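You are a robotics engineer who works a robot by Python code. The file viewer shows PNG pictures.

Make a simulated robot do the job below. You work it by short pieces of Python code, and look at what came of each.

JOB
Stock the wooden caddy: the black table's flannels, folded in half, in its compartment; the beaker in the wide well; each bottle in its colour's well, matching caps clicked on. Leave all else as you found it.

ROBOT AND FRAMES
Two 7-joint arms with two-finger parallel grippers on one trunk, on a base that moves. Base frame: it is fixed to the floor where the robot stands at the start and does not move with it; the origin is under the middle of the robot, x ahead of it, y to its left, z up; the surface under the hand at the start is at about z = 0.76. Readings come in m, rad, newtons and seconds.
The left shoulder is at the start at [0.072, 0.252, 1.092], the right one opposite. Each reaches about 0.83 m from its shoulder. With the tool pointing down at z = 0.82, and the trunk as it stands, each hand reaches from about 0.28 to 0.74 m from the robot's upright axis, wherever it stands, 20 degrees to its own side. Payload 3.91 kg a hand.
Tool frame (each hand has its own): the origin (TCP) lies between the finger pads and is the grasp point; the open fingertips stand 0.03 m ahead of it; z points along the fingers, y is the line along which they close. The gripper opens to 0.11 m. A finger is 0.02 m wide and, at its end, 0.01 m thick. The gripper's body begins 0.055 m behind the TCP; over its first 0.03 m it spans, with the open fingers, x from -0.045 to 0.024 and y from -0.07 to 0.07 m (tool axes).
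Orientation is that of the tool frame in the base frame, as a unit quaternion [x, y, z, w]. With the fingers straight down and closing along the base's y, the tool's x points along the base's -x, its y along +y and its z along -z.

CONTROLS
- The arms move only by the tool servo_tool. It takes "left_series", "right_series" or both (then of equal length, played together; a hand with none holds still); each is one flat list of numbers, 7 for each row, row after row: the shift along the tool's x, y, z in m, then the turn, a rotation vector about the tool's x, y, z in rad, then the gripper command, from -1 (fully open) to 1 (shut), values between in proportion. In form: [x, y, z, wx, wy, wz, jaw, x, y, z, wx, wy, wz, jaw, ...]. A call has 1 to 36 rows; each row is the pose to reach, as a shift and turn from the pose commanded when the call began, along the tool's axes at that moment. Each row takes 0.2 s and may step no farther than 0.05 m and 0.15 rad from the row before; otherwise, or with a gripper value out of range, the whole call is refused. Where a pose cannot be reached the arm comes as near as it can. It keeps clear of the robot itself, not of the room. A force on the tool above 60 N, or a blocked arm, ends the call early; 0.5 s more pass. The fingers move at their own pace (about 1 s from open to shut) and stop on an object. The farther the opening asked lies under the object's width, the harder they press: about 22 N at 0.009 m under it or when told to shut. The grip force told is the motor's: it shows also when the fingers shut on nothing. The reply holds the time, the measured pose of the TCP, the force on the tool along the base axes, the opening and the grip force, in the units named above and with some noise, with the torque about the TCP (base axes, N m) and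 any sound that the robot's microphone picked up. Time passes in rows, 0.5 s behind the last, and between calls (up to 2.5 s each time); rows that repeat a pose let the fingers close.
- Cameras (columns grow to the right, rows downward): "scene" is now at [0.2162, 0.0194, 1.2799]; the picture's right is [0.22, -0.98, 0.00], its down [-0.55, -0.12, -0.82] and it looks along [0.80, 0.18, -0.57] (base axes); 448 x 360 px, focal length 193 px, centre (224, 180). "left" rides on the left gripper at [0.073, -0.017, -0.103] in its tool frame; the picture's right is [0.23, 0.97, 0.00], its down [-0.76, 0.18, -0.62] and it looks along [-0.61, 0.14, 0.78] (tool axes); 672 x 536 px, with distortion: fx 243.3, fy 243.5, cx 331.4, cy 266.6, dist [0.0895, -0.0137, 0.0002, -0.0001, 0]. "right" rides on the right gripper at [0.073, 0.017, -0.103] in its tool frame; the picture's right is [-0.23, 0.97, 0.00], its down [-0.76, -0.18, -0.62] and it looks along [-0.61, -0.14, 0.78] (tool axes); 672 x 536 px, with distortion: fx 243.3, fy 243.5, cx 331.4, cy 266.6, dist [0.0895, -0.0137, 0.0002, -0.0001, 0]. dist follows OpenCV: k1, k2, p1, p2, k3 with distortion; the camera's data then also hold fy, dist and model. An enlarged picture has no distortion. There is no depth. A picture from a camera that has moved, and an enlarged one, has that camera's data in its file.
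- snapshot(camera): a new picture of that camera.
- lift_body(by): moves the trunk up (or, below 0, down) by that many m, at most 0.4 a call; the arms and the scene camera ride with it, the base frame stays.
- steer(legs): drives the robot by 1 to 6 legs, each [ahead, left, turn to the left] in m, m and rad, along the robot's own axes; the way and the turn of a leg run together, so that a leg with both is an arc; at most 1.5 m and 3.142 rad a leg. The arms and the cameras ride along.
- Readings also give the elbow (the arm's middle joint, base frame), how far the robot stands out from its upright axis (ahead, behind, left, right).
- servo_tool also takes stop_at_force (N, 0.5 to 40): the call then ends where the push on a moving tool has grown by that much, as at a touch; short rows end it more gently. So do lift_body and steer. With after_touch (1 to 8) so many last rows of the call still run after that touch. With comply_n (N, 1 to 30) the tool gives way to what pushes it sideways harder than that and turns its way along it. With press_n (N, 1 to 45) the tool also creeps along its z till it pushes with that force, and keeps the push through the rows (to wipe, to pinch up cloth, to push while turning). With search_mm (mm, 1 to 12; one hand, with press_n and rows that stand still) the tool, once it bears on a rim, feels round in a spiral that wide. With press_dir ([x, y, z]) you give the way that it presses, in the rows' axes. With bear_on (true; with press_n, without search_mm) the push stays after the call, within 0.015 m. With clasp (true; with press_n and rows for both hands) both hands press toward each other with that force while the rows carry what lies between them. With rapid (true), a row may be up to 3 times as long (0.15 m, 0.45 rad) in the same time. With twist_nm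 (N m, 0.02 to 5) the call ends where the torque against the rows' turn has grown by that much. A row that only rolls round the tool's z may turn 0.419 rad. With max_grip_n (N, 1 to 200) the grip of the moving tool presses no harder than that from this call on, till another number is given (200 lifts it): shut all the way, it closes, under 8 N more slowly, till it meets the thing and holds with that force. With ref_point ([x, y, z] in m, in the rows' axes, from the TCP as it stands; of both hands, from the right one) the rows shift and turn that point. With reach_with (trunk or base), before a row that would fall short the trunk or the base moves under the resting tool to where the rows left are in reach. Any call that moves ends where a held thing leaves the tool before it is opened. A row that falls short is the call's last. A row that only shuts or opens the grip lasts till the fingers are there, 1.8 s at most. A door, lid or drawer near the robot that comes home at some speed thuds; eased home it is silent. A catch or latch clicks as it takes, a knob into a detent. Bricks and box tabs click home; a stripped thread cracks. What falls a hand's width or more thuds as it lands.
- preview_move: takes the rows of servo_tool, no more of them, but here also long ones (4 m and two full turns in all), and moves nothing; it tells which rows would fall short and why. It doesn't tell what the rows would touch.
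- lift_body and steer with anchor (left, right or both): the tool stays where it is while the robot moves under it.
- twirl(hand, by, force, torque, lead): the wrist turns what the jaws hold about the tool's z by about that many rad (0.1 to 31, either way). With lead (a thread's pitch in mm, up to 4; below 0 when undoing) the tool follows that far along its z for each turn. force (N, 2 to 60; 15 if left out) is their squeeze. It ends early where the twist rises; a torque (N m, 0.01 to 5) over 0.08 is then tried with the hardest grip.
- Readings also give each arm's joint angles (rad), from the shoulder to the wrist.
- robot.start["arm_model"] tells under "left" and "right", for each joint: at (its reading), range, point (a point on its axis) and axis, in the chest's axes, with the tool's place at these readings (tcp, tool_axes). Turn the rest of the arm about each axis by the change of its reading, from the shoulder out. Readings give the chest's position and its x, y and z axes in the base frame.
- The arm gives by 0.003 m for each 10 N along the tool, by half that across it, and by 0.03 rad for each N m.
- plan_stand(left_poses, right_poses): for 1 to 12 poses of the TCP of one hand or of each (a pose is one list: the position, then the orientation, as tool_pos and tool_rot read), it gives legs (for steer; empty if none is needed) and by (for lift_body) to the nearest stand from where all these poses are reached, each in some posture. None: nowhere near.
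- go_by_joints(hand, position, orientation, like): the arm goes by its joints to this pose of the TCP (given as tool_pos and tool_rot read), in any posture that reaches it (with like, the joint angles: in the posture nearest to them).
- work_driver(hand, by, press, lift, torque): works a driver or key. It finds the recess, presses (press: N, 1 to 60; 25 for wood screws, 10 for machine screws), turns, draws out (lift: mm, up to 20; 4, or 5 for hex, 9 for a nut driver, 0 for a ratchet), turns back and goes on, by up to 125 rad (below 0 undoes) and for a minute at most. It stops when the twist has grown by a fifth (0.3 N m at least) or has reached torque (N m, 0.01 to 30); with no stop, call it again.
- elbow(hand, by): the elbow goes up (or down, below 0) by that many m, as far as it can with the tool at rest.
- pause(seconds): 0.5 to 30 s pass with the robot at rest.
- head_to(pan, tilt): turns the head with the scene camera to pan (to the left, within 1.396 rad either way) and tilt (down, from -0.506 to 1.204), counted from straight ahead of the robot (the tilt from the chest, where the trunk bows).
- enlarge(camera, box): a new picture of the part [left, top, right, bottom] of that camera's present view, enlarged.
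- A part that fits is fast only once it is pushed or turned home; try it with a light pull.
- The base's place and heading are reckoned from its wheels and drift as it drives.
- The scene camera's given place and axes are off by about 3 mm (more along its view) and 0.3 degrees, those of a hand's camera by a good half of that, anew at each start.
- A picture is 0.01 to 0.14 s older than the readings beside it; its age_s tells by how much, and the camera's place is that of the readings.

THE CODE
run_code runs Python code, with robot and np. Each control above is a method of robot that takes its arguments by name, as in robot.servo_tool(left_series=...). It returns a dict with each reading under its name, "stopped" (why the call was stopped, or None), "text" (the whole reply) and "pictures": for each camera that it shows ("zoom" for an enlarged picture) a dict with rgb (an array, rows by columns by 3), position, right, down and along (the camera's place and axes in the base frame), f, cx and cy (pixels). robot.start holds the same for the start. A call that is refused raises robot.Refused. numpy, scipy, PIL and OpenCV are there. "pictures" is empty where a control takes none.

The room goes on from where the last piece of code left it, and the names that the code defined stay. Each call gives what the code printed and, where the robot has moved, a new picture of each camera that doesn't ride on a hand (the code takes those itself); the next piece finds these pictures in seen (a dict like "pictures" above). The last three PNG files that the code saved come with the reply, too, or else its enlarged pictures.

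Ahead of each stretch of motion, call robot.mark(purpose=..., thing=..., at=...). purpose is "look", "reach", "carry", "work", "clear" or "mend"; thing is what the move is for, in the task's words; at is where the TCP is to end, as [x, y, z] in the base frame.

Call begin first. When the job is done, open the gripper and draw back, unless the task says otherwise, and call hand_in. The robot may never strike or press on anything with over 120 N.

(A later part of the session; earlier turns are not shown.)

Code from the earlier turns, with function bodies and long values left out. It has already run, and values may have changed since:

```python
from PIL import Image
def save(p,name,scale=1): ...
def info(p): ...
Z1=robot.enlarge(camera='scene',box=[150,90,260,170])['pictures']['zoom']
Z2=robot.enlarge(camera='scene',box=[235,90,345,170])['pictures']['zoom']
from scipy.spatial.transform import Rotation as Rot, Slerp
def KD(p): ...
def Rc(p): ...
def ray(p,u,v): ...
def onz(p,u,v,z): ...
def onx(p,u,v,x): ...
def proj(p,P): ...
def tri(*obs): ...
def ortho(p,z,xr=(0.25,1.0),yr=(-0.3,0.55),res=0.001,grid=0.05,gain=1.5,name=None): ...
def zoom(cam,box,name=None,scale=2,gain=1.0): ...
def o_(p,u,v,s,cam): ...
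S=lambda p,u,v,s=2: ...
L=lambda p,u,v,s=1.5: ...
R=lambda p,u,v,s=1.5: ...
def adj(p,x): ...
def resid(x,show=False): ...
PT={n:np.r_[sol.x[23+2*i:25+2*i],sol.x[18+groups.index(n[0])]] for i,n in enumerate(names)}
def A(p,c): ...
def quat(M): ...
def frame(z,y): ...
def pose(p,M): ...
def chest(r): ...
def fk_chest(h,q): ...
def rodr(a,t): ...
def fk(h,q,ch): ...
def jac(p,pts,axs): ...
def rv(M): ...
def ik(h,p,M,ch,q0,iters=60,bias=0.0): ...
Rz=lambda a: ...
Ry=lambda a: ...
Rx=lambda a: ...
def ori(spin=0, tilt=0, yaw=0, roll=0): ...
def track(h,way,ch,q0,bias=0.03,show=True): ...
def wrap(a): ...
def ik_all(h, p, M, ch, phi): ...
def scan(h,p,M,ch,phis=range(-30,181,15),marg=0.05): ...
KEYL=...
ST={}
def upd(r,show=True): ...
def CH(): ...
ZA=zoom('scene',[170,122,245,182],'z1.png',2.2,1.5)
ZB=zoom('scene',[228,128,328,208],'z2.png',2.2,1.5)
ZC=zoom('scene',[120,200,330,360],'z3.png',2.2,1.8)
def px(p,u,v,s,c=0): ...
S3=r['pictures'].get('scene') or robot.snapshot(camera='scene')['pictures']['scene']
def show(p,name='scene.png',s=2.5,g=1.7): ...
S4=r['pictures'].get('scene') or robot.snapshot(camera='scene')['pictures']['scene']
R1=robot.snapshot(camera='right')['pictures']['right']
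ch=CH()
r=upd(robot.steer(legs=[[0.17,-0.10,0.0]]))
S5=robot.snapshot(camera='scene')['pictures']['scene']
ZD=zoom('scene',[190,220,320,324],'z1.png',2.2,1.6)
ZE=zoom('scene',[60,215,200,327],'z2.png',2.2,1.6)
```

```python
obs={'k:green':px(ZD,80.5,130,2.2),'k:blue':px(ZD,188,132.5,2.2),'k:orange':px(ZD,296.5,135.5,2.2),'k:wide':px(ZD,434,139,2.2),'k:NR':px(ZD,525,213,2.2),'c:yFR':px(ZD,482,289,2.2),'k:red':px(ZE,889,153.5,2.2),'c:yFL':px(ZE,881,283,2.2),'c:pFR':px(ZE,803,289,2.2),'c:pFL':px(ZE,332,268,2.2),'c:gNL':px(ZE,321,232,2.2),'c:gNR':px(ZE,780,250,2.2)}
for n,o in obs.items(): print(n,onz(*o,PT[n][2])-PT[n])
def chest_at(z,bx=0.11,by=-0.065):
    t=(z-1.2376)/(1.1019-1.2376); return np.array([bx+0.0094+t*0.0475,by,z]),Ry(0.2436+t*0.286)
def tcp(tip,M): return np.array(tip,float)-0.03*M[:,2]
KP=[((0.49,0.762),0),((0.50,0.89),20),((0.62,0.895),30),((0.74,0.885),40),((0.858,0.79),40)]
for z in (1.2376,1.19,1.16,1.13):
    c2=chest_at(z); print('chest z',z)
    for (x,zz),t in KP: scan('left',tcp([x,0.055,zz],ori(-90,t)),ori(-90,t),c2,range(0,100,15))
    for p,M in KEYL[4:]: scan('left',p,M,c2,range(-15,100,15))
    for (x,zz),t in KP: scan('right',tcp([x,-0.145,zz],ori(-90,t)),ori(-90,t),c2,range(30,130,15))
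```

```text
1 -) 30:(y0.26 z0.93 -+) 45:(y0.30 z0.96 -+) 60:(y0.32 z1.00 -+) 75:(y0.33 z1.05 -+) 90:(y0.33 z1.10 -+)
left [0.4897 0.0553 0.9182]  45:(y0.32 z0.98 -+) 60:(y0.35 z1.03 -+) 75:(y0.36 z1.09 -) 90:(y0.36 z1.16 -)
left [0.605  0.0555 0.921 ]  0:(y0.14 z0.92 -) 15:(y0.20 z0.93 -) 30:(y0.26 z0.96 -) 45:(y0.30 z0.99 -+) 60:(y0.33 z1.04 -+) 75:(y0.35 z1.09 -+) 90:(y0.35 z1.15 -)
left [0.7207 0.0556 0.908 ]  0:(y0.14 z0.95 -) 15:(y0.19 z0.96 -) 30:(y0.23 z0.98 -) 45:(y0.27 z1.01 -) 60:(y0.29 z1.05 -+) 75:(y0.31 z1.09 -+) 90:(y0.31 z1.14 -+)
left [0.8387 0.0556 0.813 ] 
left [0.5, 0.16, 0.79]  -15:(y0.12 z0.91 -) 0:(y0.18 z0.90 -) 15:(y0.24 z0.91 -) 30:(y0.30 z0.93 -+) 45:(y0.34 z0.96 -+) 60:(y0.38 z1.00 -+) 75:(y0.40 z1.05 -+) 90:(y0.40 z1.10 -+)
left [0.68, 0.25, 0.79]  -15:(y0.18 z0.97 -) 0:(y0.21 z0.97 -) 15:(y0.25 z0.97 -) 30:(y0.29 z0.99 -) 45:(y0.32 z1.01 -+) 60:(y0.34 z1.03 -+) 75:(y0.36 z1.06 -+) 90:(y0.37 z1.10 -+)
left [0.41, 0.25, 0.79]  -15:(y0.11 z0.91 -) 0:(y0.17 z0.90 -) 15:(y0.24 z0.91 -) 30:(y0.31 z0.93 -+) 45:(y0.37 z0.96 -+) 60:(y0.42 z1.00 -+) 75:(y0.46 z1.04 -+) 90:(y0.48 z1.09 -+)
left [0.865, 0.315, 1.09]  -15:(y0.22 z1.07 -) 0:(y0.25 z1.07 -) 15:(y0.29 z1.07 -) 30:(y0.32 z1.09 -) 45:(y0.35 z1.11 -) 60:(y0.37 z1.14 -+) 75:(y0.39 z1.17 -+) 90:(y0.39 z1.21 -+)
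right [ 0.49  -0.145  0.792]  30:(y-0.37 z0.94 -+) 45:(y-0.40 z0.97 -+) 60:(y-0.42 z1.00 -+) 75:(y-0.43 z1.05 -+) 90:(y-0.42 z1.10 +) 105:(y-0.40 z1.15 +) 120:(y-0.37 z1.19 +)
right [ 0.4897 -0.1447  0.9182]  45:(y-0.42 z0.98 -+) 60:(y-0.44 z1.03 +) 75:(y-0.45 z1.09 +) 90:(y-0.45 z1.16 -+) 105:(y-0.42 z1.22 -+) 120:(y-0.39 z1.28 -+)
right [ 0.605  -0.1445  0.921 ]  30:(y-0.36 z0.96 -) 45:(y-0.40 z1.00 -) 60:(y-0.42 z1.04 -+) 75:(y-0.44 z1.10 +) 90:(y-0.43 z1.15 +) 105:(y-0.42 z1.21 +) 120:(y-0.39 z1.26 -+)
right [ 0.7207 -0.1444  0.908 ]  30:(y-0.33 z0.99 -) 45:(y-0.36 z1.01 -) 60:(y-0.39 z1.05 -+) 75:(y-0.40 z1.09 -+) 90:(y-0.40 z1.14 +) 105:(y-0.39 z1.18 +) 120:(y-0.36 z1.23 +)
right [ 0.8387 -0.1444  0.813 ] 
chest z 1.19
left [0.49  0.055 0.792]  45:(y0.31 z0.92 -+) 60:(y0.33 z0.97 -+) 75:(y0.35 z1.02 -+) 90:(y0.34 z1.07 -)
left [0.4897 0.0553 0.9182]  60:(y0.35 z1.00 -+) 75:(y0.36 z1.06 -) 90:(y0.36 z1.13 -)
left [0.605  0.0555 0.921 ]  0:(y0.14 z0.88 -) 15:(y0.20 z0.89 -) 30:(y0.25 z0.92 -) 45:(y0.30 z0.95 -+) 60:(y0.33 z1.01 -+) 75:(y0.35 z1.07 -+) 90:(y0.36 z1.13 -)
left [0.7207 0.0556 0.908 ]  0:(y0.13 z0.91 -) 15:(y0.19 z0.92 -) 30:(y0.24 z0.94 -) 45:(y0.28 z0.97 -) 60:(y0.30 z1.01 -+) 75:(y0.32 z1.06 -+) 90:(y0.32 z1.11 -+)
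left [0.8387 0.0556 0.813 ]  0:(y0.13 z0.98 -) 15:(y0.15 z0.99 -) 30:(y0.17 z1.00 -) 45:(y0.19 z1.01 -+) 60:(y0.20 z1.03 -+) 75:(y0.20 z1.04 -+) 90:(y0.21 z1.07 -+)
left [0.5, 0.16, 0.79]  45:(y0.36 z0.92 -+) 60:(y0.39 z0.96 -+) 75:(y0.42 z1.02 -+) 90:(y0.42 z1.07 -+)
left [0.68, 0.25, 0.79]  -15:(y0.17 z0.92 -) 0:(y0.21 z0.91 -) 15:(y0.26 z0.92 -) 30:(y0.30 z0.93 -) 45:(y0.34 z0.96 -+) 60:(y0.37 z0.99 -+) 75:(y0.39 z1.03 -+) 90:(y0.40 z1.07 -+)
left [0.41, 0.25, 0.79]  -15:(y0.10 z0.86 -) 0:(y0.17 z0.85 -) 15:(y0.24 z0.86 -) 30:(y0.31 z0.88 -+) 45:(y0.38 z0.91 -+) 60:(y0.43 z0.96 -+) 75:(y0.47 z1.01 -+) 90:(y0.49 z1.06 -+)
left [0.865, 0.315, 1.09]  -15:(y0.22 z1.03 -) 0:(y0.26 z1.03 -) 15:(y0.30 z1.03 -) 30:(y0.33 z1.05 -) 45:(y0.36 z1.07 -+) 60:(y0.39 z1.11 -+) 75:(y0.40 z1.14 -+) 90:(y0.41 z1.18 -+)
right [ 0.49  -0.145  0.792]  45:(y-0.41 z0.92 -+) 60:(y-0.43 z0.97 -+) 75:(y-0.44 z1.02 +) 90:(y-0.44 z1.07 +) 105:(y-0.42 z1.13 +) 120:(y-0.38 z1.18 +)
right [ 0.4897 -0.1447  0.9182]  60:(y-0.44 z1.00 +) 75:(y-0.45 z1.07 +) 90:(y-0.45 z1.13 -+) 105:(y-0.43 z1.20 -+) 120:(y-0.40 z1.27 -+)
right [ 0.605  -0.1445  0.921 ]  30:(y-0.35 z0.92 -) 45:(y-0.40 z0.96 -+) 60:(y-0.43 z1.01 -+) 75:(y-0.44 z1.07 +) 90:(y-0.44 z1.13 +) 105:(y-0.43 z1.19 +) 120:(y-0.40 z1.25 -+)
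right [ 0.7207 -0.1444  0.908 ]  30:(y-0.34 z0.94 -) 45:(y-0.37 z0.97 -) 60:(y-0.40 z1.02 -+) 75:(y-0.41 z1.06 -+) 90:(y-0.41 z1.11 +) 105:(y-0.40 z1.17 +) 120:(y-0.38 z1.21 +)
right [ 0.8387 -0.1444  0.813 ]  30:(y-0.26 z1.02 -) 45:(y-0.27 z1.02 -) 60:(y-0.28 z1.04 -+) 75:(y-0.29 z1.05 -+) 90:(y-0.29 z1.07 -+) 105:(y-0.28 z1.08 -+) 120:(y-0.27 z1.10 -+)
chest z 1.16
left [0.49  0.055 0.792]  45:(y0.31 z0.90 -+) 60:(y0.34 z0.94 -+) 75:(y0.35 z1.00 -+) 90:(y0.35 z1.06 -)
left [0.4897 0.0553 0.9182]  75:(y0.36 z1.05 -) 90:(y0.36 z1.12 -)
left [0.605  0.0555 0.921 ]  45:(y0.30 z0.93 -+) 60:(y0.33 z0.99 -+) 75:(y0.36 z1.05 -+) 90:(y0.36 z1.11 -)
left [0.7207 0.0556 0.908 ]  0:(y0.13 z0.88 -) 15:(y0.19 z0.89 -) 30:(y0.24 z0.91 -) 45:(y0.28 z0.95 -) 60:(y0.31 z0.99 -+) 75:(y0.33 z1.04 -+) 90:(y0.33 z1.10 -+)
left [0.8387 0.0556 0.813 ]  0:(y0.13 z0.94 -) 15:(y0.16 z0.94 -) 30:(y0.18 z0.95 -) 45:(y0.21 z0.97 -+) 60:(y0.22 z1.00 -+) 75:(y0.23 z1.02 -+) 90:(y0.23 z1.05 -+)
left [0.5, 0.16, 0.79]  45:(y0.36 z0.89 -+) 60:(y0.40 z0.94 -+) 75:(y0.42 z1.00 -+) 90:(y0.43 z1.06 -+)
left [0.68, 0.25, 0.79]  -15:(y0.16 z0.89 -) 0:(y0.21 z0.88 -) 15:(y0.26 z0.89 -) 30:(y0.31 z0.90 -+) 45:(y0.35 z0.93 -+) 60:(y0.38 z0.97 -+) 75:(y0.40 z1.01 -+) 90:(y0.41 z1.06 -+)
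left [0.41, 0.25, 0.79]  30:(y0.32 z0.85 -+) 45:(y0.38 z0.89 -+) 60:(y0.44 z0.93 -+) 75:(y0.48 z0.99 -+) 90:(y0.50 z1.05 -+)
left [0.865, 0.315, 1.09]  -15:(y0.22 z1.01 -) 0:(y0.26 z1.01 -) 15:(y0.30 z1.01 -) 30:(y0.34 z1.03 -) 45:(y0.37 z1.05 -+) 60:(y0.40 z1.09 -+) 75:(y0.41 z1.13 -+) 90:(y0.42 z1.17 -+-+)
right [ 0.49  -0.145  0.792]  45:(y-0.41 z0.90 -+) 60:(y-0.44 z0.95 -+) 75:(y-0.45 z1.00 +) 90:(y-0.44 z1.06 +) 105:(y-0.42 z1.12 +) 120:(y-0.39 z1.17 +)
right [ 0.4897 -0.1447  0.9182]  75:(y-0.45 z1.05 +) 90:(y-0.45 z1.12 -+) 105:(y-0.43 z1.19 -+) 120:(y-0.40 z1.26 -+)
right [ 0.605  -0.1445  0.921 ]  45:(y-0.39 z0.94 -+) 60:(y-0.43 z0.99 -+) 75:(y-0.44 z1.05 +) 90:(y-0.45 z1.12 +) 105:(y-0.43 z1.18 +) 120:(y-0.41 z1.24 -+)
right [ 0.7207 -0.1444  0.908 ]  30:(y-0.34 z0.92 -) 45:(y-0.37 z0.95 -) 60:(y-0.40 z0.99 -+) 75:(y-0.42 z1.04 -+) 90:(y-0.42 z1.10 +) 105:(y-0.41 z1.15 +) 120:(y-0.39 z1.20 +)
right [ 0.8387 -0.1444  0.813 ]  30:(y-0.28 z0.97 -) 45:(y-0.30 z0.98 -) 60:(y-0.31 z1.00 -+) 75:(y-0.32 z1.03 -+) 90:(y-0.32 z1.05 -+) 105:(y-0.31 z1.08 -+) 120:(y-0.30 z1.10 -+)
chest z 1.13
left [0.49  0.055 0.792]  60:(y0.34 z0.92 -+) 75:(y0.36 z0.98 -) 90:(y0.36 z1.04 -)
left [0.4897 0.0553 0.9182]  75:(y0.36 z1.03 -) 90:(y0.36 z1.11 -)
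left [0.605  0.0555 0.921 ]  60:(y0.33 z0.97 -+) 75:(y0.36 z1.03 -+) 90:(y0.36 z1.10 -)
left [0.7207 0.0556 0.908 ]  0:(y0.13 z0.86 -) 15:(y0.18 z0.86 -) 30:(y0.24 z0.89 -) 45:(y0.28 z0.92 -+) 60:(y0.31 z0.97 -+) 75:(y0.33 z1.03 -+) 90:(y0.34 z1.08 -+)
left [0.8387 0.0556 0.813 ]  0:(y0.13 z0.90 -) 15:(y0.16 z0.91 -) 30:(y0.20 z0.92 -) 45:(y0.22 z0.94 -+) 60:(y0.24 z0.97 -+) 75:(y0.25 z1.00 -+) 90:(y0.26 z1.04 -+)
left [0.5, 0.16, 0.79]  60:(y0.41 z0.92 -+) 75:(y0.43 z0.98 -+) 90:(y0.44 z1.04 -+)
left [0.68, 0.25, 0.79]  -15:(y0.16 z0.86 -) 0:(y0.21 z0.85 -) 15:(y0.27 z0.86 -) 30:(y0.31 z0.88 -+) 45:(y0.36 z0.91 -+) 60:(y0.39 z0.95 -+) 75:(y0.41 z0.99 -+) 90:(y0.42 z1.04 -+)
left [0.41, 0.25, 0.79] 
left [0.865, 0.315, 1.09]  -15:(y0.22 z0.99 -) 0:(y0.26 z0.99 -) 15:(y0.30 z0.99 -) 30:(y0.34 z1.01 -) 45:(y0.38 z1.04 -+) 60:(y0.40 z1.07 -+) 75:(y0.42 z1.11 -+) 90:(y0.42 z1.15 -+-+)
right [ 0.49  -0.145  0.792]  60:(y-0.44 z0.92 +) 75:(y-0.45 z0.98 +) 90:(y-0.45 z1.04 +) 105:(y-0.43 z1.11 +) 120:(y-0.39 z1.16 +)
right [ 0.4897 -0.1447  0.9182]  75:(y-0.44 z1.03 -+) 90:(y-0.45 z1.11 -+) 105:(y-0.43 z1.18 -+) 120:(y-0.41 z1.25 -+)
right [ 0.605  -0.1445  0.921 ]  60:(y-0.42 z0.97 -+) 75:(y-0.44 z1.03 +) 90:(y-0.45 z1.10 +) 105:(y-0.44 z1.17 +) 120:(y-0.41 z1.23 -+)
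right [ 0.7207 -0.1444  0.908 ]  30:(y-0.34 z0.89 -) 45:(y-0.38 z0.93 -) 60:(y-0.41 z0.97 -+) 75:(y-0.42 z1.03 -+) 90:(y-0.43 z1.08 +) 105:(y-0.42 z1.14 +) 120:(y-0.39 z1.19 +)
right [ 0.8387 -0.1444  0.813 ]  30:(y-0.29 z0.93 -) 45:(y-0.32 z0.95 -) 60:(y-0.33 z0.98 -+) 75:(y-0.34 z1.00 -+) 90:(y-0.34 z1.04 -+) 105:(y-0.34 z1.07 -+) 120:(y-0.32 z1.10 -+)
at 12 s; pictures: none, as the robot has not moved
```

```python
E=np.array([(onz(*o,PT[n][2])-PT[n])[:2] for n,o in obs.items()]); print(np.round(E*1000,1).T)
PATH=[((0.49,0.762),0),((0.505,0.815),12),((0.545,0.862),24),((0.61,0.885),33),((0.72,0.885),40),((0.80,0.84),40),((0.858,0.79),40)]
for z in (1.20,1.185):
    c2=chest_at(z); print('chest',z)
    for h,y,ph,sgn in (('left',0.055,42,-1),('right',-0.145,80,1),('right',-0.145,45,-1)):
        M=ori(-90,0); c=[o for o in ik_all(h,tcp([0.49,y,0.762],M),M,c2,np.radians(ph)) if o[0][5]*sgn>0]; q=max(c,key=lambda o:o[2])[0]
        track(h,[(tcp([x,y,zz],ori(-90,t)),ori(-90,t)) for (x,zz),t in PATH],c2,q,bias=0.0)
```

```text
[[-0.4 -0.5 -0.7 -0.  -0.4 -0.7 -0.7 -0.4 -1.  -0.7 -1.3 -0.3]
 [ 1.8  1.9  1.9  1.3  1.8  1.4  2.3  1.6  0.7  0.6  0.4  1.5]]
chest 1.2
left [0.49  0.055 0.792] err 0.000 [ 0.79  0.41 -0.9   1.9   0.64 -1.84 -0.6 ] elbow [0.31 0.3  0.92] ymax 0.30
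left [0.4988 0.0552 0.8443] err 0.000 [ 0.82  0.45 -0.91  2.1   0.53 -1.87 -0.54] elbow [0.32 0.31 0.93] ymax 0.31
left [0.5328 0.0554 0.8894] err 0.000 [ 0.89  0.47 -0.91  2.16  0.43 -1.84 -0.54] elbow [0.33 0.32 0.94] ymax 0.32
left [0.5937 0.0555 0.9102] err 0.000 [ 0.97  0.45 -0.91  2.05  0.35 -1.71 -0.6 ] elbow [0.35 0.31 0.96] ymax 0.31
left [0.7007 0.0556 0.908 ] err 0.000 [ 1.09  0.38 -0.9   1.7   0.3  -1.43 -0.71] elbow [0.39 0.29 0.98] ymax 0.31
left [0.7807 0.0556 0.863 ] err 0.000 [ 1.18  0.25 -0.91  1.25  0.32 -1.16 -0.82] elbow [0.41 0.24 0.99] ymax 0.28
left [0.8387 0.0556 0.813 ] err 0.000 [ 1.31  0.04 -0.92  0.66  0.37 -0.82 -0.95] elbow [0.44 0.18 1.02] ymax 0.23
right [ 0.49  -0.145  0.792] err 0.000 [ 1.39  0.47 -1.64  1.85 -2.09  1.42 -0.11] elbow [ 0.42 -0.44  1.04] ymax -0.44
right [ 0.4988 -0.1448  0.8443] err 0.000 [ 1.47  0.5  -1.64  2.03 -2.24  1.51  0.04] elbow [ 0.43 -0.45  1.07] ymax -0.44
right [ 0.5328 -0.1446  0.8894] err 0.000 [ 1.55  0.5  -1.64  2.09 -2.37  1.56  0.08] elbow [ 0.44 -0.45  1.09] ymax -0.45
right [ 0.5937 -0.1445  0.9102] err 0.000 [ 1.6   0.48 -1.63  1.98 -2.47  1.5   0.03] elbow [ 0.45 -0.45  1.1 ] ymax -0.45
right [ 0.7007 -0.1444  0.908 ] err 0.000 [ 1.62  0.4  -1.63  1.63 -2.53  1.28 -0.12] elbow [ 0.46 -0.42  1.11] ymax -0.42
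right [ 0.7807 -0.1444  0.863 ] err 0.000 [ 1.58  0.24 -1.63  1.16 -2.49  1.02 -0.3 ] elbow [ 0.47 -0.37  1.09] ymax -0.37
right [ 0.8387 -0.1444  0.813 ] err 0.000 [ 1.51 -0.06 -1.6   0.46 -2.33  0.7  -0.63] elbow [ 0.46 -0.27  1.07] ymax -0.27
right [ 0.49  -0.145  0.792] err 0.000 [ 0.9   0.36 -1.04  1.85  0.69 -1.81  2.72] elbow [ 0.34 -0.41  0.93] ymax -0.41
right [ 0.4988 -0.1448  0.8443] err 0.000 [ 0.94  0.39 -1.06  2.03  0.57 -1.86  2.79] elbow [ 0.35 -0.42  0.94] ymax -0.41
right [ 0.5328 -0.1446  0.8894] err 0.000 [ 1.02  0.39 -1.08  2.09  0.45 -1.86  2.8 ] elbow [ 0.37 -0.42  0.96] ymax -0.42
right [ 0.5937 -0.1445  0.9102] err 0.000 [ 1.11  0.38 -1.08  1.98  0.36 -1.74  2.74] elbow [ 0.39 -0.42  0.98] ymax -0.42
right [ 0.7007 -0.1444  0.908 ] err 0.000 [ 1.21  0.31 -1.07  1.63  0.31 -1.47  2.63] elbow [ 0.41 -0.39  1.  ] ymax -0.39
right [ 0.7807 -0.1444  0.863 ] err 0.000 [ 1.28  0.18 -1.08  1.16  0.32 -1.17  2.52] elbow [ 0.43 -0.35  1.01] ymax -0.35
right [ 0.8387 -0.1444  0.813 ] err 0.000 [ 1.39 -0.09 -1.07  0.46  0.39 -0.78  2.35] elbow [ 0.45 -0.26  1.05] ymax -0.26
chest 1.185
left [0.49  0.055 0.792] err 0.000 [ 0.84  0.42 -0.89  1.95  0.67 -1.89 -0.58] elbow [0.32 0.3  0.91] ymax 0.30
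left [0.4988 0.0552 0.8443] err 0.000 [ 0.87  0.45 -0.9   2.14  0.56 -1.92 -0.52] elbow [0.33 0.31 0.92] ymax 0.31
left [0.5328 0.0554 0.8894] err 0.000 [ 0.95  0.46 -0.9   2.2   0.45 -1.89 -0.52] elbow [0.34 0.31 0.93] ymax 0.31
left [0.5937 0.0555 0.9102] err 0.000 [ 1.03  0.46 -0.9   2.09  0.37 -1.75 -0.58] elbow [0.36 0.31 0.95] ymax 0.31
left [0.7007 0.0556 0.908 ] err 0.000 [ 1.14  0.39 -0.9   1.74  0.32 -1.48 -0.7 ] elbow [0.39 0.29 0.97] ymax 0.31
left [0.7807 0.0556 0.863 ] err 0.000 [ 1.22  0.26 -0.91  1.31  0.33 -1.2  -0.81] elbow [0.42 0.25 0.98] ymax 0.28
left [0.8387 0.0556 0.813 ] err 0.000 [ 1.32  0.09 -0.92  0.78  0.36 -0.89 -0.93] elbow [0.44 0.19 1.  ] ymax 0.24
right [ 0.49  -0.145  0.792] err 0.000 [ 1.45  0.48 -1.63  1.89 -2.07  1.45 -0.08] elbow [ 0.43 -0.44  1.03] ymax -0.44
right [ 0.4988 -0.1448  0.8443] err 0.000 [ 1.53  0.5  -1.63  2.07 -2.21  1.53  0.06] elbow [ 0.44 -0.45  1.06] ymax -0.45
right [ 0.5328 -0.1446  0.8894] err 0.000 [ 1.61  0.5  -1.62  2.12 -2.33  1.59  0.1 ] elbow [ 0.45 -0.45  1.08] ymax -0.45
right [ 0.5937 -0.1445  0.9102] err 0.000 [ 1.66  0.49 -1.62  2.02 -2.44  1.53  0.03] elbow [ 0.45 -0.45  1.1 ] ymax -0.45
right [ 0.7007 -0.1444  0.908 ] err 0.000 [ 1.68  0.41 -1.62  1.67 -2.51  1.31 -0.12] elbow [ 0.46 -0.42  1.1 ] ymax -0.42
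right [ 0.7807 -0.1444  0.863 ] err 0.000 [ 1.63  0.26 -1.63  1.22 -2.48  1.06 -0.29] elbow [ 0.47 -0.37  1.08] ymax -0.37
right [ 0.8387 -0.1444  0.813 ] err 0.000 [ 1.57  0.02 -1.62  0.63 -2.37  0.78 -0.55] elbow [ 0.47 -0.29  1.06] ymax -0.29
right [ 0.49  -0.145  0.792] err 0.000 [ 0.94  0.36 -1.03  1.89  0.71 -1.85  2.74] elbow [ 0.35 -0.41  0.92] ymax -0.41
right [ 0.4988 -0.1448  0.8443] err 0.000 [ 0.99  0.39 -1.05  2.07  0.59 -1.91  2.82] elbow [ 0.36 -0.42  0.93] ymax -0.41
right [ 0.5328 -0.1446  0.8894] err 0.000 [ 1.08  0.39 -1.07  2.12  0.48 -1.9   2.82] elbow [ 0.38 -0.42  0.95] ymax -0.42
right [ 0.5937 -0.1445  0.9102] err 0.000 [ 1.16  0.39 -1.08  2.02  0.39 -1.79  2.75] elbow [ 0.4  -0.42  0.97] ymax -0.42
right [ 0.7007 -0.1444  0.908 ] err 0.000 [ 1.26  0.32 -1.07  1.67  0.33 -1.51  2.64] elbow [ 0.42 -0.4   0.99] ymax -0.40
right [ 0.7807 -0.1444  0.863 ] err 0.000 [ 1.32  0.2  -1.08  1.22  0.34 -1.22  2.53] elbow [ 0.44 -0.36  1.  ] ymax -0.36
right [ 0.8387 -0.1444  0.813 ] err 0.000 [ 1.4  -0.02 -1.08  0.63  0.38 -0.88  2.39] elbow [ 0.45 -0.28  1.02] ymax -0.28
at 12 s; pictures: none, as the robot has not moved
```

```python
from scipy.interpolate import PchipInterpolator
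def cur(h): return np.array(ST[h+'_tool_pos'],float),Rot.from_quat(ST[h+'_tool_rot']).as_matrix()
def jaw(w): return float(np.clip(1-2*w/0.11,-1,1))
GRIP={'left':0.11,'right':0.11}
def dense(h,way,start=None,N=400):
    p0,M0=start or cur(h); P=[p0];W=[np.zeros(3)];G=[GRIP[h]]; Ml=M0
    for w in way:
        P.append(np.array(w[0],float)); Ml=w[1] if len(w)>1 and w[1] is not None else Ml
        W.append(rv(M0.T@Ml)); G.append(w[2] if len(w)>2 and w[2] is not None else G[-1])
    return np.c_[np.array(P),np.array(W),np.array(G)],p0,M0
def plan(ways,v=0.04,w=0.125,hold=0,nmin=2,ease=True,starts={}):
    D={h:dense(h,way,starts.get(h)) for h,way in ways.items() if way}
    seg=np.max([np.maximum(np.linalg.norm(np.diff(d[0][:,:3],axis=0),axis=1)/v,np.linalg.norm(np.diff(d[0][:,3:6],axis=0),axis=1)/w) for d in D.values()],axis=0)+1e-3
    t=np.r_[0,np.cumsum(seg)]; F={h:PchipInterpolator(t,d[0]) for h,d in D.items()}
    tt=np.linspace(0,t[-1],600)
    ds=np.max([np.maximum(np.linalg.norm(np.diff(f(tt)[:,:3],axis=0),axis=1)/v,np.linalg.norm(np.diff(f(tt)[:,3:6],axis=0),axis=1)/w) for f in F.values()],axis=0)+1e-7
    s=np.r_[0,np.cumsum(ds)]; n=max(nmin,int(np.ceil(s[-1]+(1.6 if ease else 0))))
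    st=np.ones(n)
    if ease and n>=4: st[0]=0.5;st[-1]=0.3;st[-2]=0.7
    ti=np.interp(np.cumsum(st)/st.sum()*s[-1],s,tt); out={}; poses={}
    for h,(X,p0,M0) in D.items():
        Y=F[h](ti); Y=np.vstack([Y]+[Y[-1:]]*hold)
        out[h+'_series']=[float(x) for y in Y for x in (*(M0.T@(y[:3]-p0)),*y[3:6],jaw(y[6]))]
        poses[h]=[(y[:3],M0@Rot.from_rotvec(y[3:6]).as_matrix(),y[6]) for y in Y]
    return out,poses
def sim(poses,ch=None,every=3):
    for h,ps in poses.items():
        q=np.array(ST[h+'_joint angles']); E=[];em=0
        for p,M,_ in ps:
            q,e,pts=ik(h,p,M,ch or CH(),q); E.append(pts[3]); em=max(em,e)
        E=np.array(E); print('sim',h,'rows',len(ps),'err %.3f'%em,'q',np.round(q,2),'elbow end',E[-1],'ymax %.3f zmin %.3f'%(E[:,1].max(),E[:,2].min()))
def move(left=None,right=None,v=0.04,w=0.125,hold=0,nmin=2,ease=True,dry=False,starts={},show=True,**kw):
    out,poses=plan({'left':left,'right':right},v,w,hold,nmin,ease,starts)
    if dry:
        sim(poses); print(robot.preview_move(**out)['text']); return poses
    r=upd(robot.servo_tool(**out,**kw),show)
    for h in poses: GRIP[h]=poses[h][-1][2]
    return r
robot.mark(purpose='reach',thing="yellow flannel",at=[0.485,-0.142,0.79])
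r=upd(robot.lift_body(by=-0.045))
YL=np.array([0.4925,0.066]); YR=np.array([0.4825,-0.141])
wayR=[([0.50,-0.19,1.10],ori(-50),0.07),([YR[0],YR[1],0.87],ori(-90),0.03)]
move(right=wayR,v=0.045,dry=True);
def jsim(h,q1,n=10):
    q0=np.array(ST[h+'_joint angles'])
    for t in np.linspace(0,1,n+1):
        p,M,pts,_=fk(h,q0+(np.array(q1)-q0)*t,CH()); print('%.1f'%t,'tcp',np.round(p,2),'z',np.round(M[:,2],2),'elbow',np.round(pts[3],2),'wrist',np.round(pts[5],2))
def best(h,p,M,ph,sgn=-1,ch=None):
    c=[o for o in ik_all(h,p,M,ch or CH(),np.radians(ph)) if o[0][5]*sgn>0]; return max(c,key=lambda o:o[2])
o=best('left',[YL[0],YL[1],0.85],ori(-90,10),44); print(o); jsim('left',o[0])
```

```text
t 12.9 stopped None ['stops so far: 1']
  left [0.7031, 0.0502, 1.1981] [-0.002, 1.0, 0.004, -0.004] F [0.2, -0.1, -0.3] w 0.11 0.1 elb [0.4841, 0.2231, 1.261] q [2.168, 0.194, -1.229, 0.944, 1.518, -2.012, 0.777]
  right [0.5111, -0.2177, 1.3539] [0.001, 1.0, 0.003, -0.004] F [0.1, -0.1, -0.1] w 0.11 0.0 elb [0.38, -0.454, 1.395] q [2.724, 0.508, -1.524, 1.473, -0.88, 2.014, -1.995]
  base [0.1098, -0.0649, -0.004] out [0.65, 0.28, 0.37, 0.46] chest [0.1428, -0.0655, 1.189] [0.927, -0.0001, -0.3751]
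sim right rows 15 err 0.000 q [ 2.17  0.31 -2.21  2.04 -1.64  0.97  0.15] elbow end [ 0.4818 -0.3954  1.2347] ymax -0.395 zmin 1.235
every row is in reach
(array([ 0.8907,  0.4853, -0.8826,  2.1717,  0.6097, -1.937 , -0.5081]), array([0.326 , 0.3212, 0.9238]), np.float64(0.07012859863693177))
0.0 tcp [0.7  0.05 1.2 ] z [-0.01  0.01 -1.  ] elbow [0.48 0.22 1.26] wrist [0.7  0.05 1.39]
0.1 tcp [0.7  0.05 1.14] z [-0.02  0.05 -1.  ] elbow [0.49 0.23 1.22] wrist [0.7  0.04 1.33]
0.2 tcp [0.69 0.05 1.09] z [-0.02  0.08 -1.  ] elbow [0.49 0.24 1.18] wrist [0.7  0.04 1.28]
0.3 tcp [0.68 0.05 1.04] z [-0.01  0.1  -1.  ] elbow [0.49 0.25 1.14] wrist [0.68 0.03 1.23]
0.4 tcp [0.66 0.05 1.  ] z [ 0.    0.1  -0.99] elbow [0.48 0.26 1.1 ] wrist [0.66 0.03 1.19]
0.5 tcp [0.64 0.05 0.96] z [ 0.02  0.1  -0.99] elbow [0.46 0.27 1.06] wrist [0.63 0.03 1.15]
0.6 tcp [0.61 0.05 0.93] z [ 0.05  0.09 -0.99] elbow [0.44 0.28 1.03] wrist [0.6  0.04 1.12]
0.7 tcp [0.59 0.05 0.9 ] z [ 0.08  0.07 -0.99] elbow [0.42 0.29 0.99] wrist [0.57 0.04 1.09]
0.8 tcp [0.56 0.06 0.88] z [ 0.11  0.05 -0.99] elbow [0.39 0.3  0.97] wrist [0.54 0.05 1.07]
0.9 tcp [0.52 0.06 0.86] z [ 0.14  0.02 -0.99] elbow [0.36 0.31 0.94] wrist [0.5  0.06 1.05]
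1.0 tcp [0.49 0.07 0.85] z [ 0.17 -0.01 -0.98] elbow [0.33 0.32 0.92] wrist [0.46 0.07 1.04]
at 13 s; pictures: scene
```

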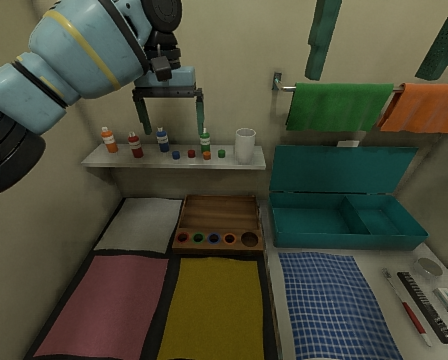

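```python
YL=np.array([0.492,0.067]); YR=np.array([0.4815,-0.144])
wayR=[([0.50,-0.19,1.10],ori(-50),0.07),([YR[0],YR[1],0.85],ori(-90),0.03)]
r=move(right=wayR,v=0.045)
R2=robot.snapshot(camera='right')['pictures']['right']; show(R2,'r.png',1.5)
```

```text
t 16.3 stopped None ["right joints allow a turn about the tool's z of: [2.967, -3.142]", 'stops so far: 1']
  left [0.7031, 0.0496, 1.1974] [-0.002, 1.0, 0.004, -0.004] F [0.2, -0.1, 0.1] w 0.11 0.1 elb [0.4842, 0.2219, 1.2601] q [2.168, 0.192, -1.229, 0.944, 1.518, -2.014, 0.778]
  right [0.482, -0.1438, 0.8491] [0.718, 0.697, 0.0, 0.002] F [0.1, 0.1, 0.2] w 0.0317 0.1 elb [0.4851, -0.3971, 1.2148] q [2.119, 0.311, -2.213, 2.023, -1.7, 0.976, 0.161]
  base [0.1098, -0.0649, -0.004] out [0.65, 0.28, 0.37, 0.4] chest [0.1431, -0.0656, 1.1885] [0.9266, -0.0002, -0.3762]
at 16 s; pictures: scene, r.png
```

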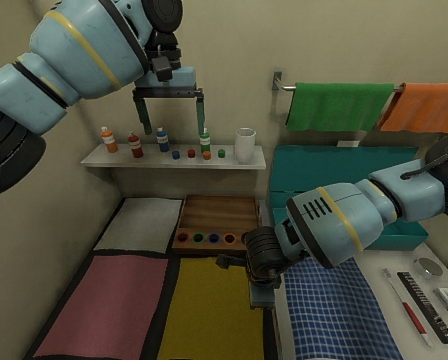

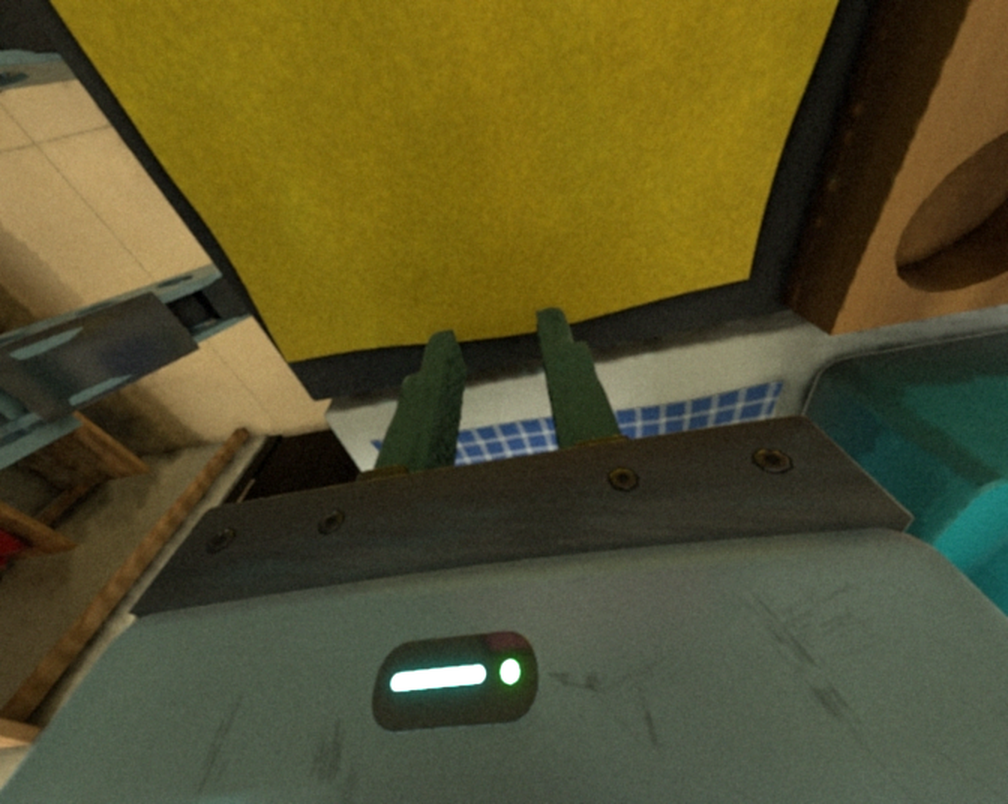

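```python
robot.mark(purpose='reach',thing="yellow flannel",at=[0.492,0.067,0.79])
M=ori(-90,8); p=np.array([YL[0]-0.003,YL[1],0.845]); o=best('left',p,M,43); print(o)
r=upd(robot.go_by_joints(hand='left',position=[float(x) for x in p],orientation=[float(x) for x in quat(M)],like=[float(x) for x in o[0]]))
L2=robot.snapshot(camera='left')['pictures']['left']; show(L2,'l.png',1.5)
R2=robot.snapshot(camera='right')['pictures']['right']
a=ortho(L2,0.7635,xr=(0.3,0.7),yr=(-0.25,0.2),res=0.001,name='o1.png'); b=ortho(R2,0.7635,xr=(0.3,0.7),yr=(-0.25,0.2),res=0.001,name='o2.png')
Image.fromarray(np.hstack([np.array(Image.open('o1.png')),np.array(Image.open('o2.png'))])).save('o1.png')
import os; os.remove('o2.png')
```

```text
(array([ 0.8751,  0.4763, -0.8648,  2.1589,  0.6245, -1.952 , -0.5214]), array([0.3229, 0.3186, 0.9198]), np.float64(0.05516041867403221))
t 19.7 stopped None ['stops so far: 1']
  left [0.4888, 0.067, 0.8448] [0.717, 0.693, 0.05, 0.052] F [0.2, 0.0, 0.2] w 0.11 0.1 elb [0.323, 0.321, 0.9219] q [0.878, 0.483, -0.876, 2.159, 0.625, -1.941, -0.515]
  right [0.482, -0.1437, 0.8496] [0.717, 0.697, 0.001, 0.002] F [0.1, 0.1, 0.1] w 0.0317 0.0 elb [0.484, -0.396, 1.2159] q [2.115, 0.311, -2.215, 2.021, -1.702, 0.974, 0.159]
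  base [0.1098, -0.0649, -0.004] out [0.45, 0.28, 0.46, 0.4] chest [0.1429, -0.0655, 1.1893] [0.9274, -0.0001, -0.374]
at 20 s; pictures: scene, l.png, o1.png
```

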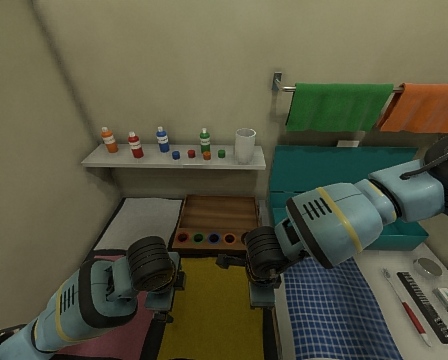

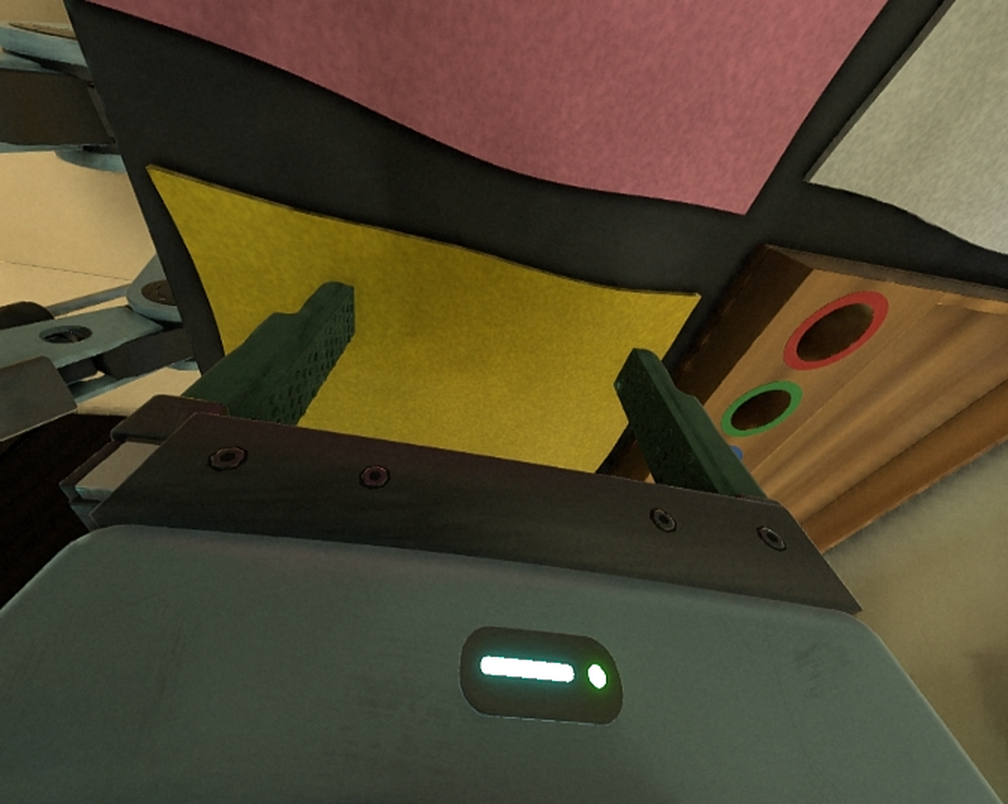

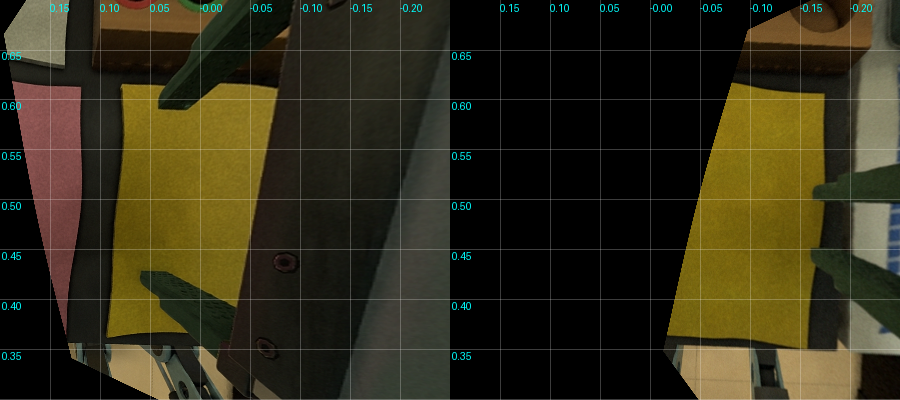

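```python
YL=np.array([0.489,0.063]); YR=np.array([0.479,-0.151])
W0=0.034
r=move(left=[([*YL,0.822],ori(-90,2),0.05),([*YL,0.800],ori(-90),W0)],right=[([*YR,0.825],ori(-90),W0),([*YR,0.800],ori(-90),W0)],v=0.02,w=0.06,nmin=5)
def still(ws): return [x for w in ws for x in (0,0,0,0,0,0,jaw(w))]
robot.mark(purpose='work',thing="yellow flannel",at=[0.489,0.063,0.792])
r=upd(robot.servo_tool(left_series=still([W0]*5+[0]*4),right_series=still([W0]*5+[0]*4),press_n=4))
GRIP['left']=GRIP['right']=0
def hands(s=1.0,g=1.6):
    global HL,HR
    HL=robot.snapshot(camera='left')['pictures']['left']; HR=robot.snapshot(camera='right')['pictures']['right']
    im=np.hstack([HL['rgb'][:400],HR['rgb'][:400]]); Image.fromarray(np.clip(im*g,0,255).astype(np.uint8)).resize((int(1344*s),int(400*s))).save('hands.png')
hands()
zoom('left',[230,140,430,300],'z1.png',1.2,1.6);
```

```text
t 21.1 stopped None ["left joints allow a turn about the tool's z of: [2.793, -3.665]", "right joints allow a turn about the tool's z of: [2.967, -3.142]", 'stops so far: 1']
  left [0.4893, 0.0629, 0.8005] [0.716, 0.699, -0.001, 0.0] F [0.4, -0.3, 0.8] w 0.0357 0.0 elb [0.3402, 0.328, 0.937] q [0.962, 0.513, -1.012, 1.991, 0.78, -1.815, -0.469]
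  right [0.4793, -0.1511, 0.7997] [0.72, 0.694, -0.003, -0.001] F [0.0, 0.1, 0.3] w 0.0349 0.0 elb [0.4841, -0.4018, 1.168] q [1.969, 0.328, -2.217, 1.957, -1.824, 0.979, 0.166]
  base [0.1098, -0.0649, -0.004] out [0.45, 0.28, 0.47, 0.41] chest [0.1431, -0.0658, 1.1888] [0.927, -0.0001, -0.375]
t 24.1 stopped None ["left joints allow a turn about the tool's z of: [2.793, -3.84]", "right joints allow a turn about the tool's z of: [2.967, -3.142]", 'stops so far: 1']
  left [0.4888, 0.0633, 0.7923] [0.716, 0.699, -0.001, 0.0] F [0.1, 0.3, 5.2] w 0.0 17.5 elb [0.3372, 0.3282, 0.9352] q [0.951, 0.515, -1.021, 1.976, 0.766, -1.794, -0.478]
  right [0.4797, -0.1502, 0.795] [0.719, 0.695, 0.001, 0.0] F [0.1, 1.4, 4.1] w 0.0046 21.6 elb [0.4841, -0.4019, 1.1641] q [1.958, 0.328, -2.22, 1.95, -1.843, 0.972, 0.169]
  base [0.1098, -0.0649, -0.004] out [0.44, 0.28, 0.47, 0.41] chest [0.1425, -0.0655, 1.1889] [0.9272, -0.0001, -0.3745]
at 24 s; pictures: scene, hands.png, z1.png
```

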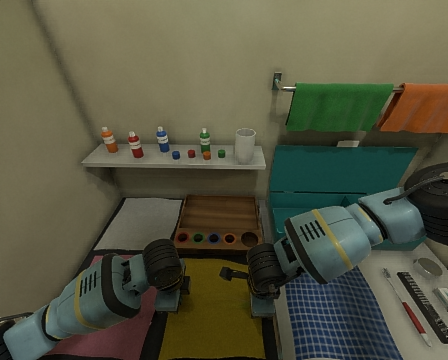

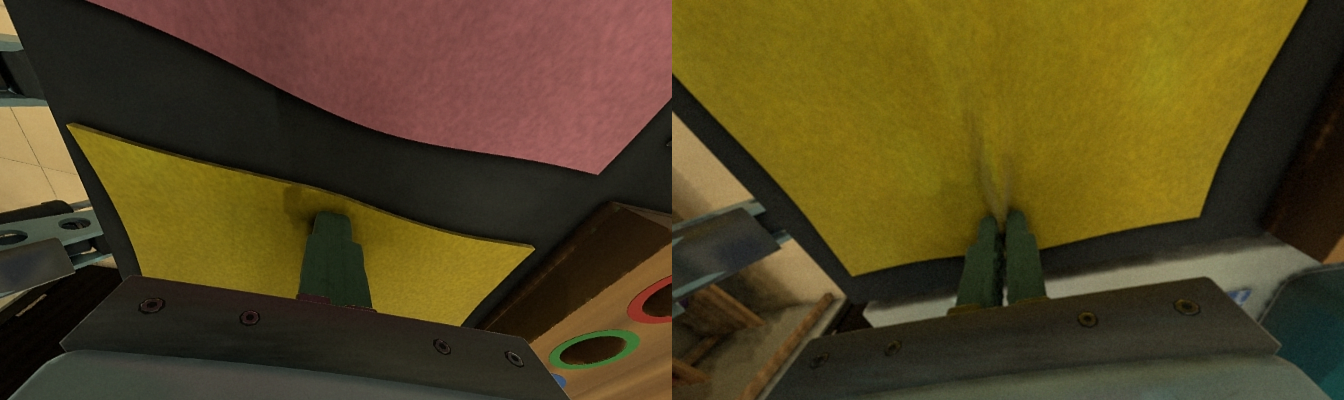

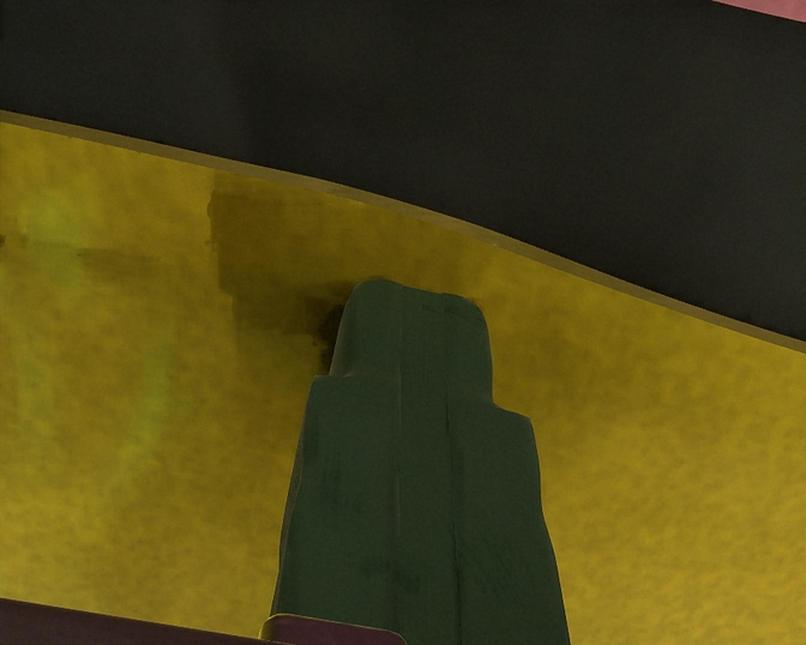

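```python
robot.mark(purpose='mend',thing="yellow flannel",at=[0.489,0.063,0.792])
r=move(left=[([*YL,0.803],ori(-90),0.0),([*YL,0.808],ori(-90),0.05)],v=0.008,nmin=3,show=False)
r=upd(robot.lift_body(by=0.045,anchor='both'))
scan('left',cur('left')[0],cur('left')[1],CH(),range(15,70,5))
for ph in (25,30,35,40,45): print(ph,best('left',*cur('left'),ph))
hands()
zoom('right',[230,120,430,280],'z1.png',1.2,1.6);
```

```text
t 26.6 stopped None ['stops so far: 1']
  left [0.4887, 0.0627, 0.8053] [0.72, 0.693, 0.0, 0.0] F [0.3, -0.3, 0.7] w 0.0504 0.0 elb [0.3249, 0.324, 0.9929] q [0.867, 0.508, -1.117, 1.815, 0.775, -1.648, -0.529]
  right [0.48, -0.1499, 0.7947] [0.72, 0.694, 0.001, -0.004] F [2.1, 1.3, 7.3] w 0.0046 22.3 elb [0.4616, -0.383, 1.1869] q [1.737, 0.267, -2.283, 1.758, -1.826, 0.869, 0.077]
  base [0.1099, -0.0649, -0.004] out [0.44, 0.28, 0.46, 0.39] chest [0.1175, -0.0653, 1.2373] [0.9703, -0.0001, -0.2418]
left [0.4887 0.0627 0.8053]  15:(y0.22 z0.91 -) 20:(y0.23 z0.92 -) 25:(y0.25 z0.93 -+) 30:(y0.27 z0.93 -+) 35:(y0.28 z0.94 -+) 40:(y0.29 z0.95 -+) 45:(y0.30 z0.96 -+) 50:(y0.31 z0.98 -+) 55:(y0.32 z0.99 -+) 60:(y0.33 z1.01 -+) 65:(y0.34 z1.02 -+)
25 (array([ 0.5338,  0.245 , -0.6379,  1.8142,  0.3849, -1.8886, -0.8991]), array([0.2535, 0.25  , 0.9257]), np.float64(0.11853587313077885))
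30 (array([ 0.5766,  0.2968, -0.7062,  1.8142,  0.4558, -1.8596, -0.831 ]), array([0.2642, 0.2654, 0.9336]), np.float64(0.1475675638363394))
35 (array([ 0.6237,  0.3456, -0.7779,  1.8142,  0.5239, -1.8261, -0.7659]), array([0.2754, 0.2796, 0.9429]), np.float64(0.18103884804620418))
40 (array([ 0.6754,  0.391 , -0.8534,  1.8142,  0.589 , -1.7885, -0.7038]), array([0.287 , 0.2926, 0.9533]), np.float64(0.21861378756185945))
45 (array([ 0.7317,  0.4325, -0.9328,  1.8142,  0.6512, -1.7472, -0.6448]), array([0.299 , 0.3043, 0.9649]), np.float64(0.25995329850763427))
at 27 s; pictures: scene, hands.png, z1.png
```

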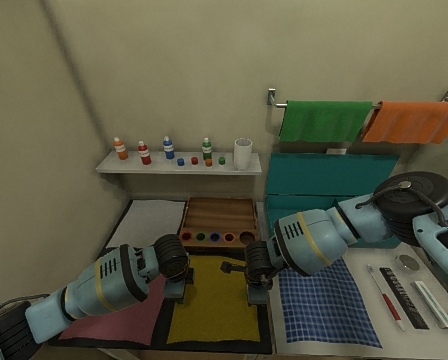

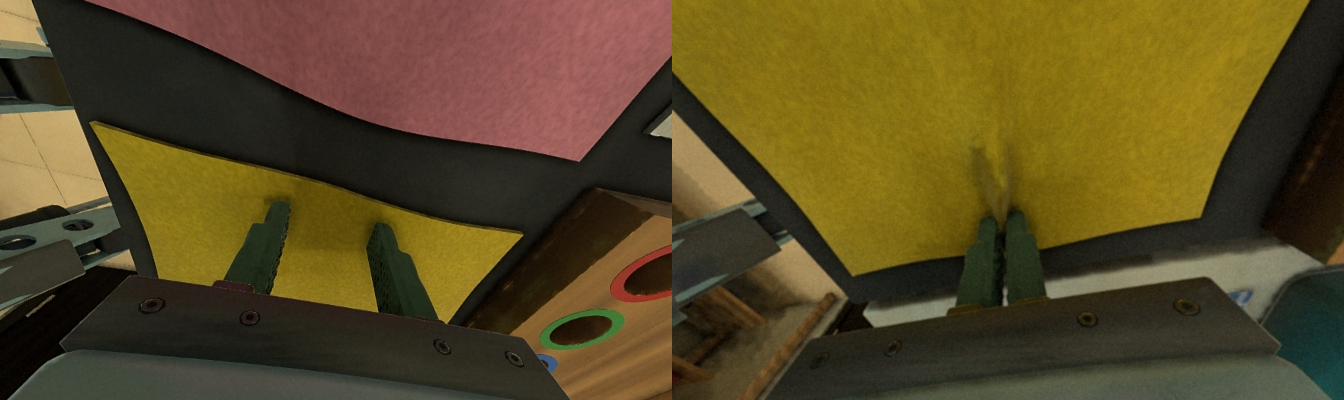

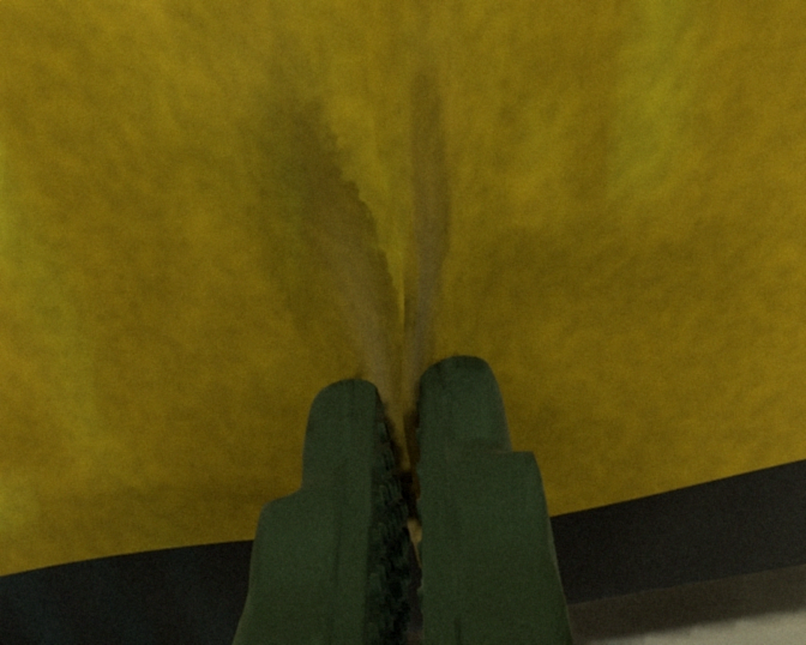

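```python
r=upd(robot.elbow(hand='left',by=-0.055))
W0=0.044
r=move(left=[([*YL,0.796],ori(-90),W0)],v=0.008,nmin=2,show=False)
r=upd(robot.servo_tool(left_series=still([W0]*4+[0]*3),press_n=8)); GRIP['left']=0
hands()
zoom('left',[230,140,430,300],'z1.png',1.2,1.6);
```

```text
t 27.9 stopped None ['stops so far: 1']
  left [0.489, 0.0629, 0.8064] [0.72, 0.693, 0.0, 0.001] F [0.1, -0.3, 0.1] w 0.0504 0.1 elb [0.2731, 0.2771, 0.9411] q [0.614, 0.337, -0.761, 1.817, 0.511, -1.836, -0.78]
  right [0.48, -0.1499, 0.7948] [0.72, 0.694, 0.001, -0.004] F [1.8, 1.3, 6.1] w 0.0046 22.1 elb [0.462, -0.3831, 1.1879] q [1.737, 0.267, -2.283, 1.758, -1.826, 0.867, 0.077]
  base [0.1098, -0.0649, -0.004] out [0.44, 0.28, 0.41, 0.39] chest [0.1175, -0.0652, 1.2373] [0.9703, -0.0002, -0.2419]
t 31.6 stopped None ["left joints allow a turn about the tool's z of: [2.618, -2.094]", 'stops so far: 1']
  left [0.4899, 0.0626, 0.7922] [0.718, 0.696, 0.0, -0.002] F [0.5, 0.3, 9.8] w 0.0053 15.1 elb [0.271, 0.275, 0.9399] q [0.607, 0.332, -0.773, 1.775, 0.497, -1.798, -0.782]
  right [0.4799, -0.15, 0.7948] [0.72, 0.694, 0.001, -0.004] F [2.4, 2.0, 5.1] w 0.0046 22.0 elb [0.462, -0.3831, 1.1879] q [1.737, 0.267, -2.283, 1.758, -1.826, 0.867, 0.077]
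  base [0.1098, -0.0649, -0.004] out [0.44, 0.28, 0.41, 0.39] chest [0.1172, -0.0654, 1.2374] [0.9704, -0.0001, -0.2415]
at 32 s; pictures: scene, hands.png, z1.png
```

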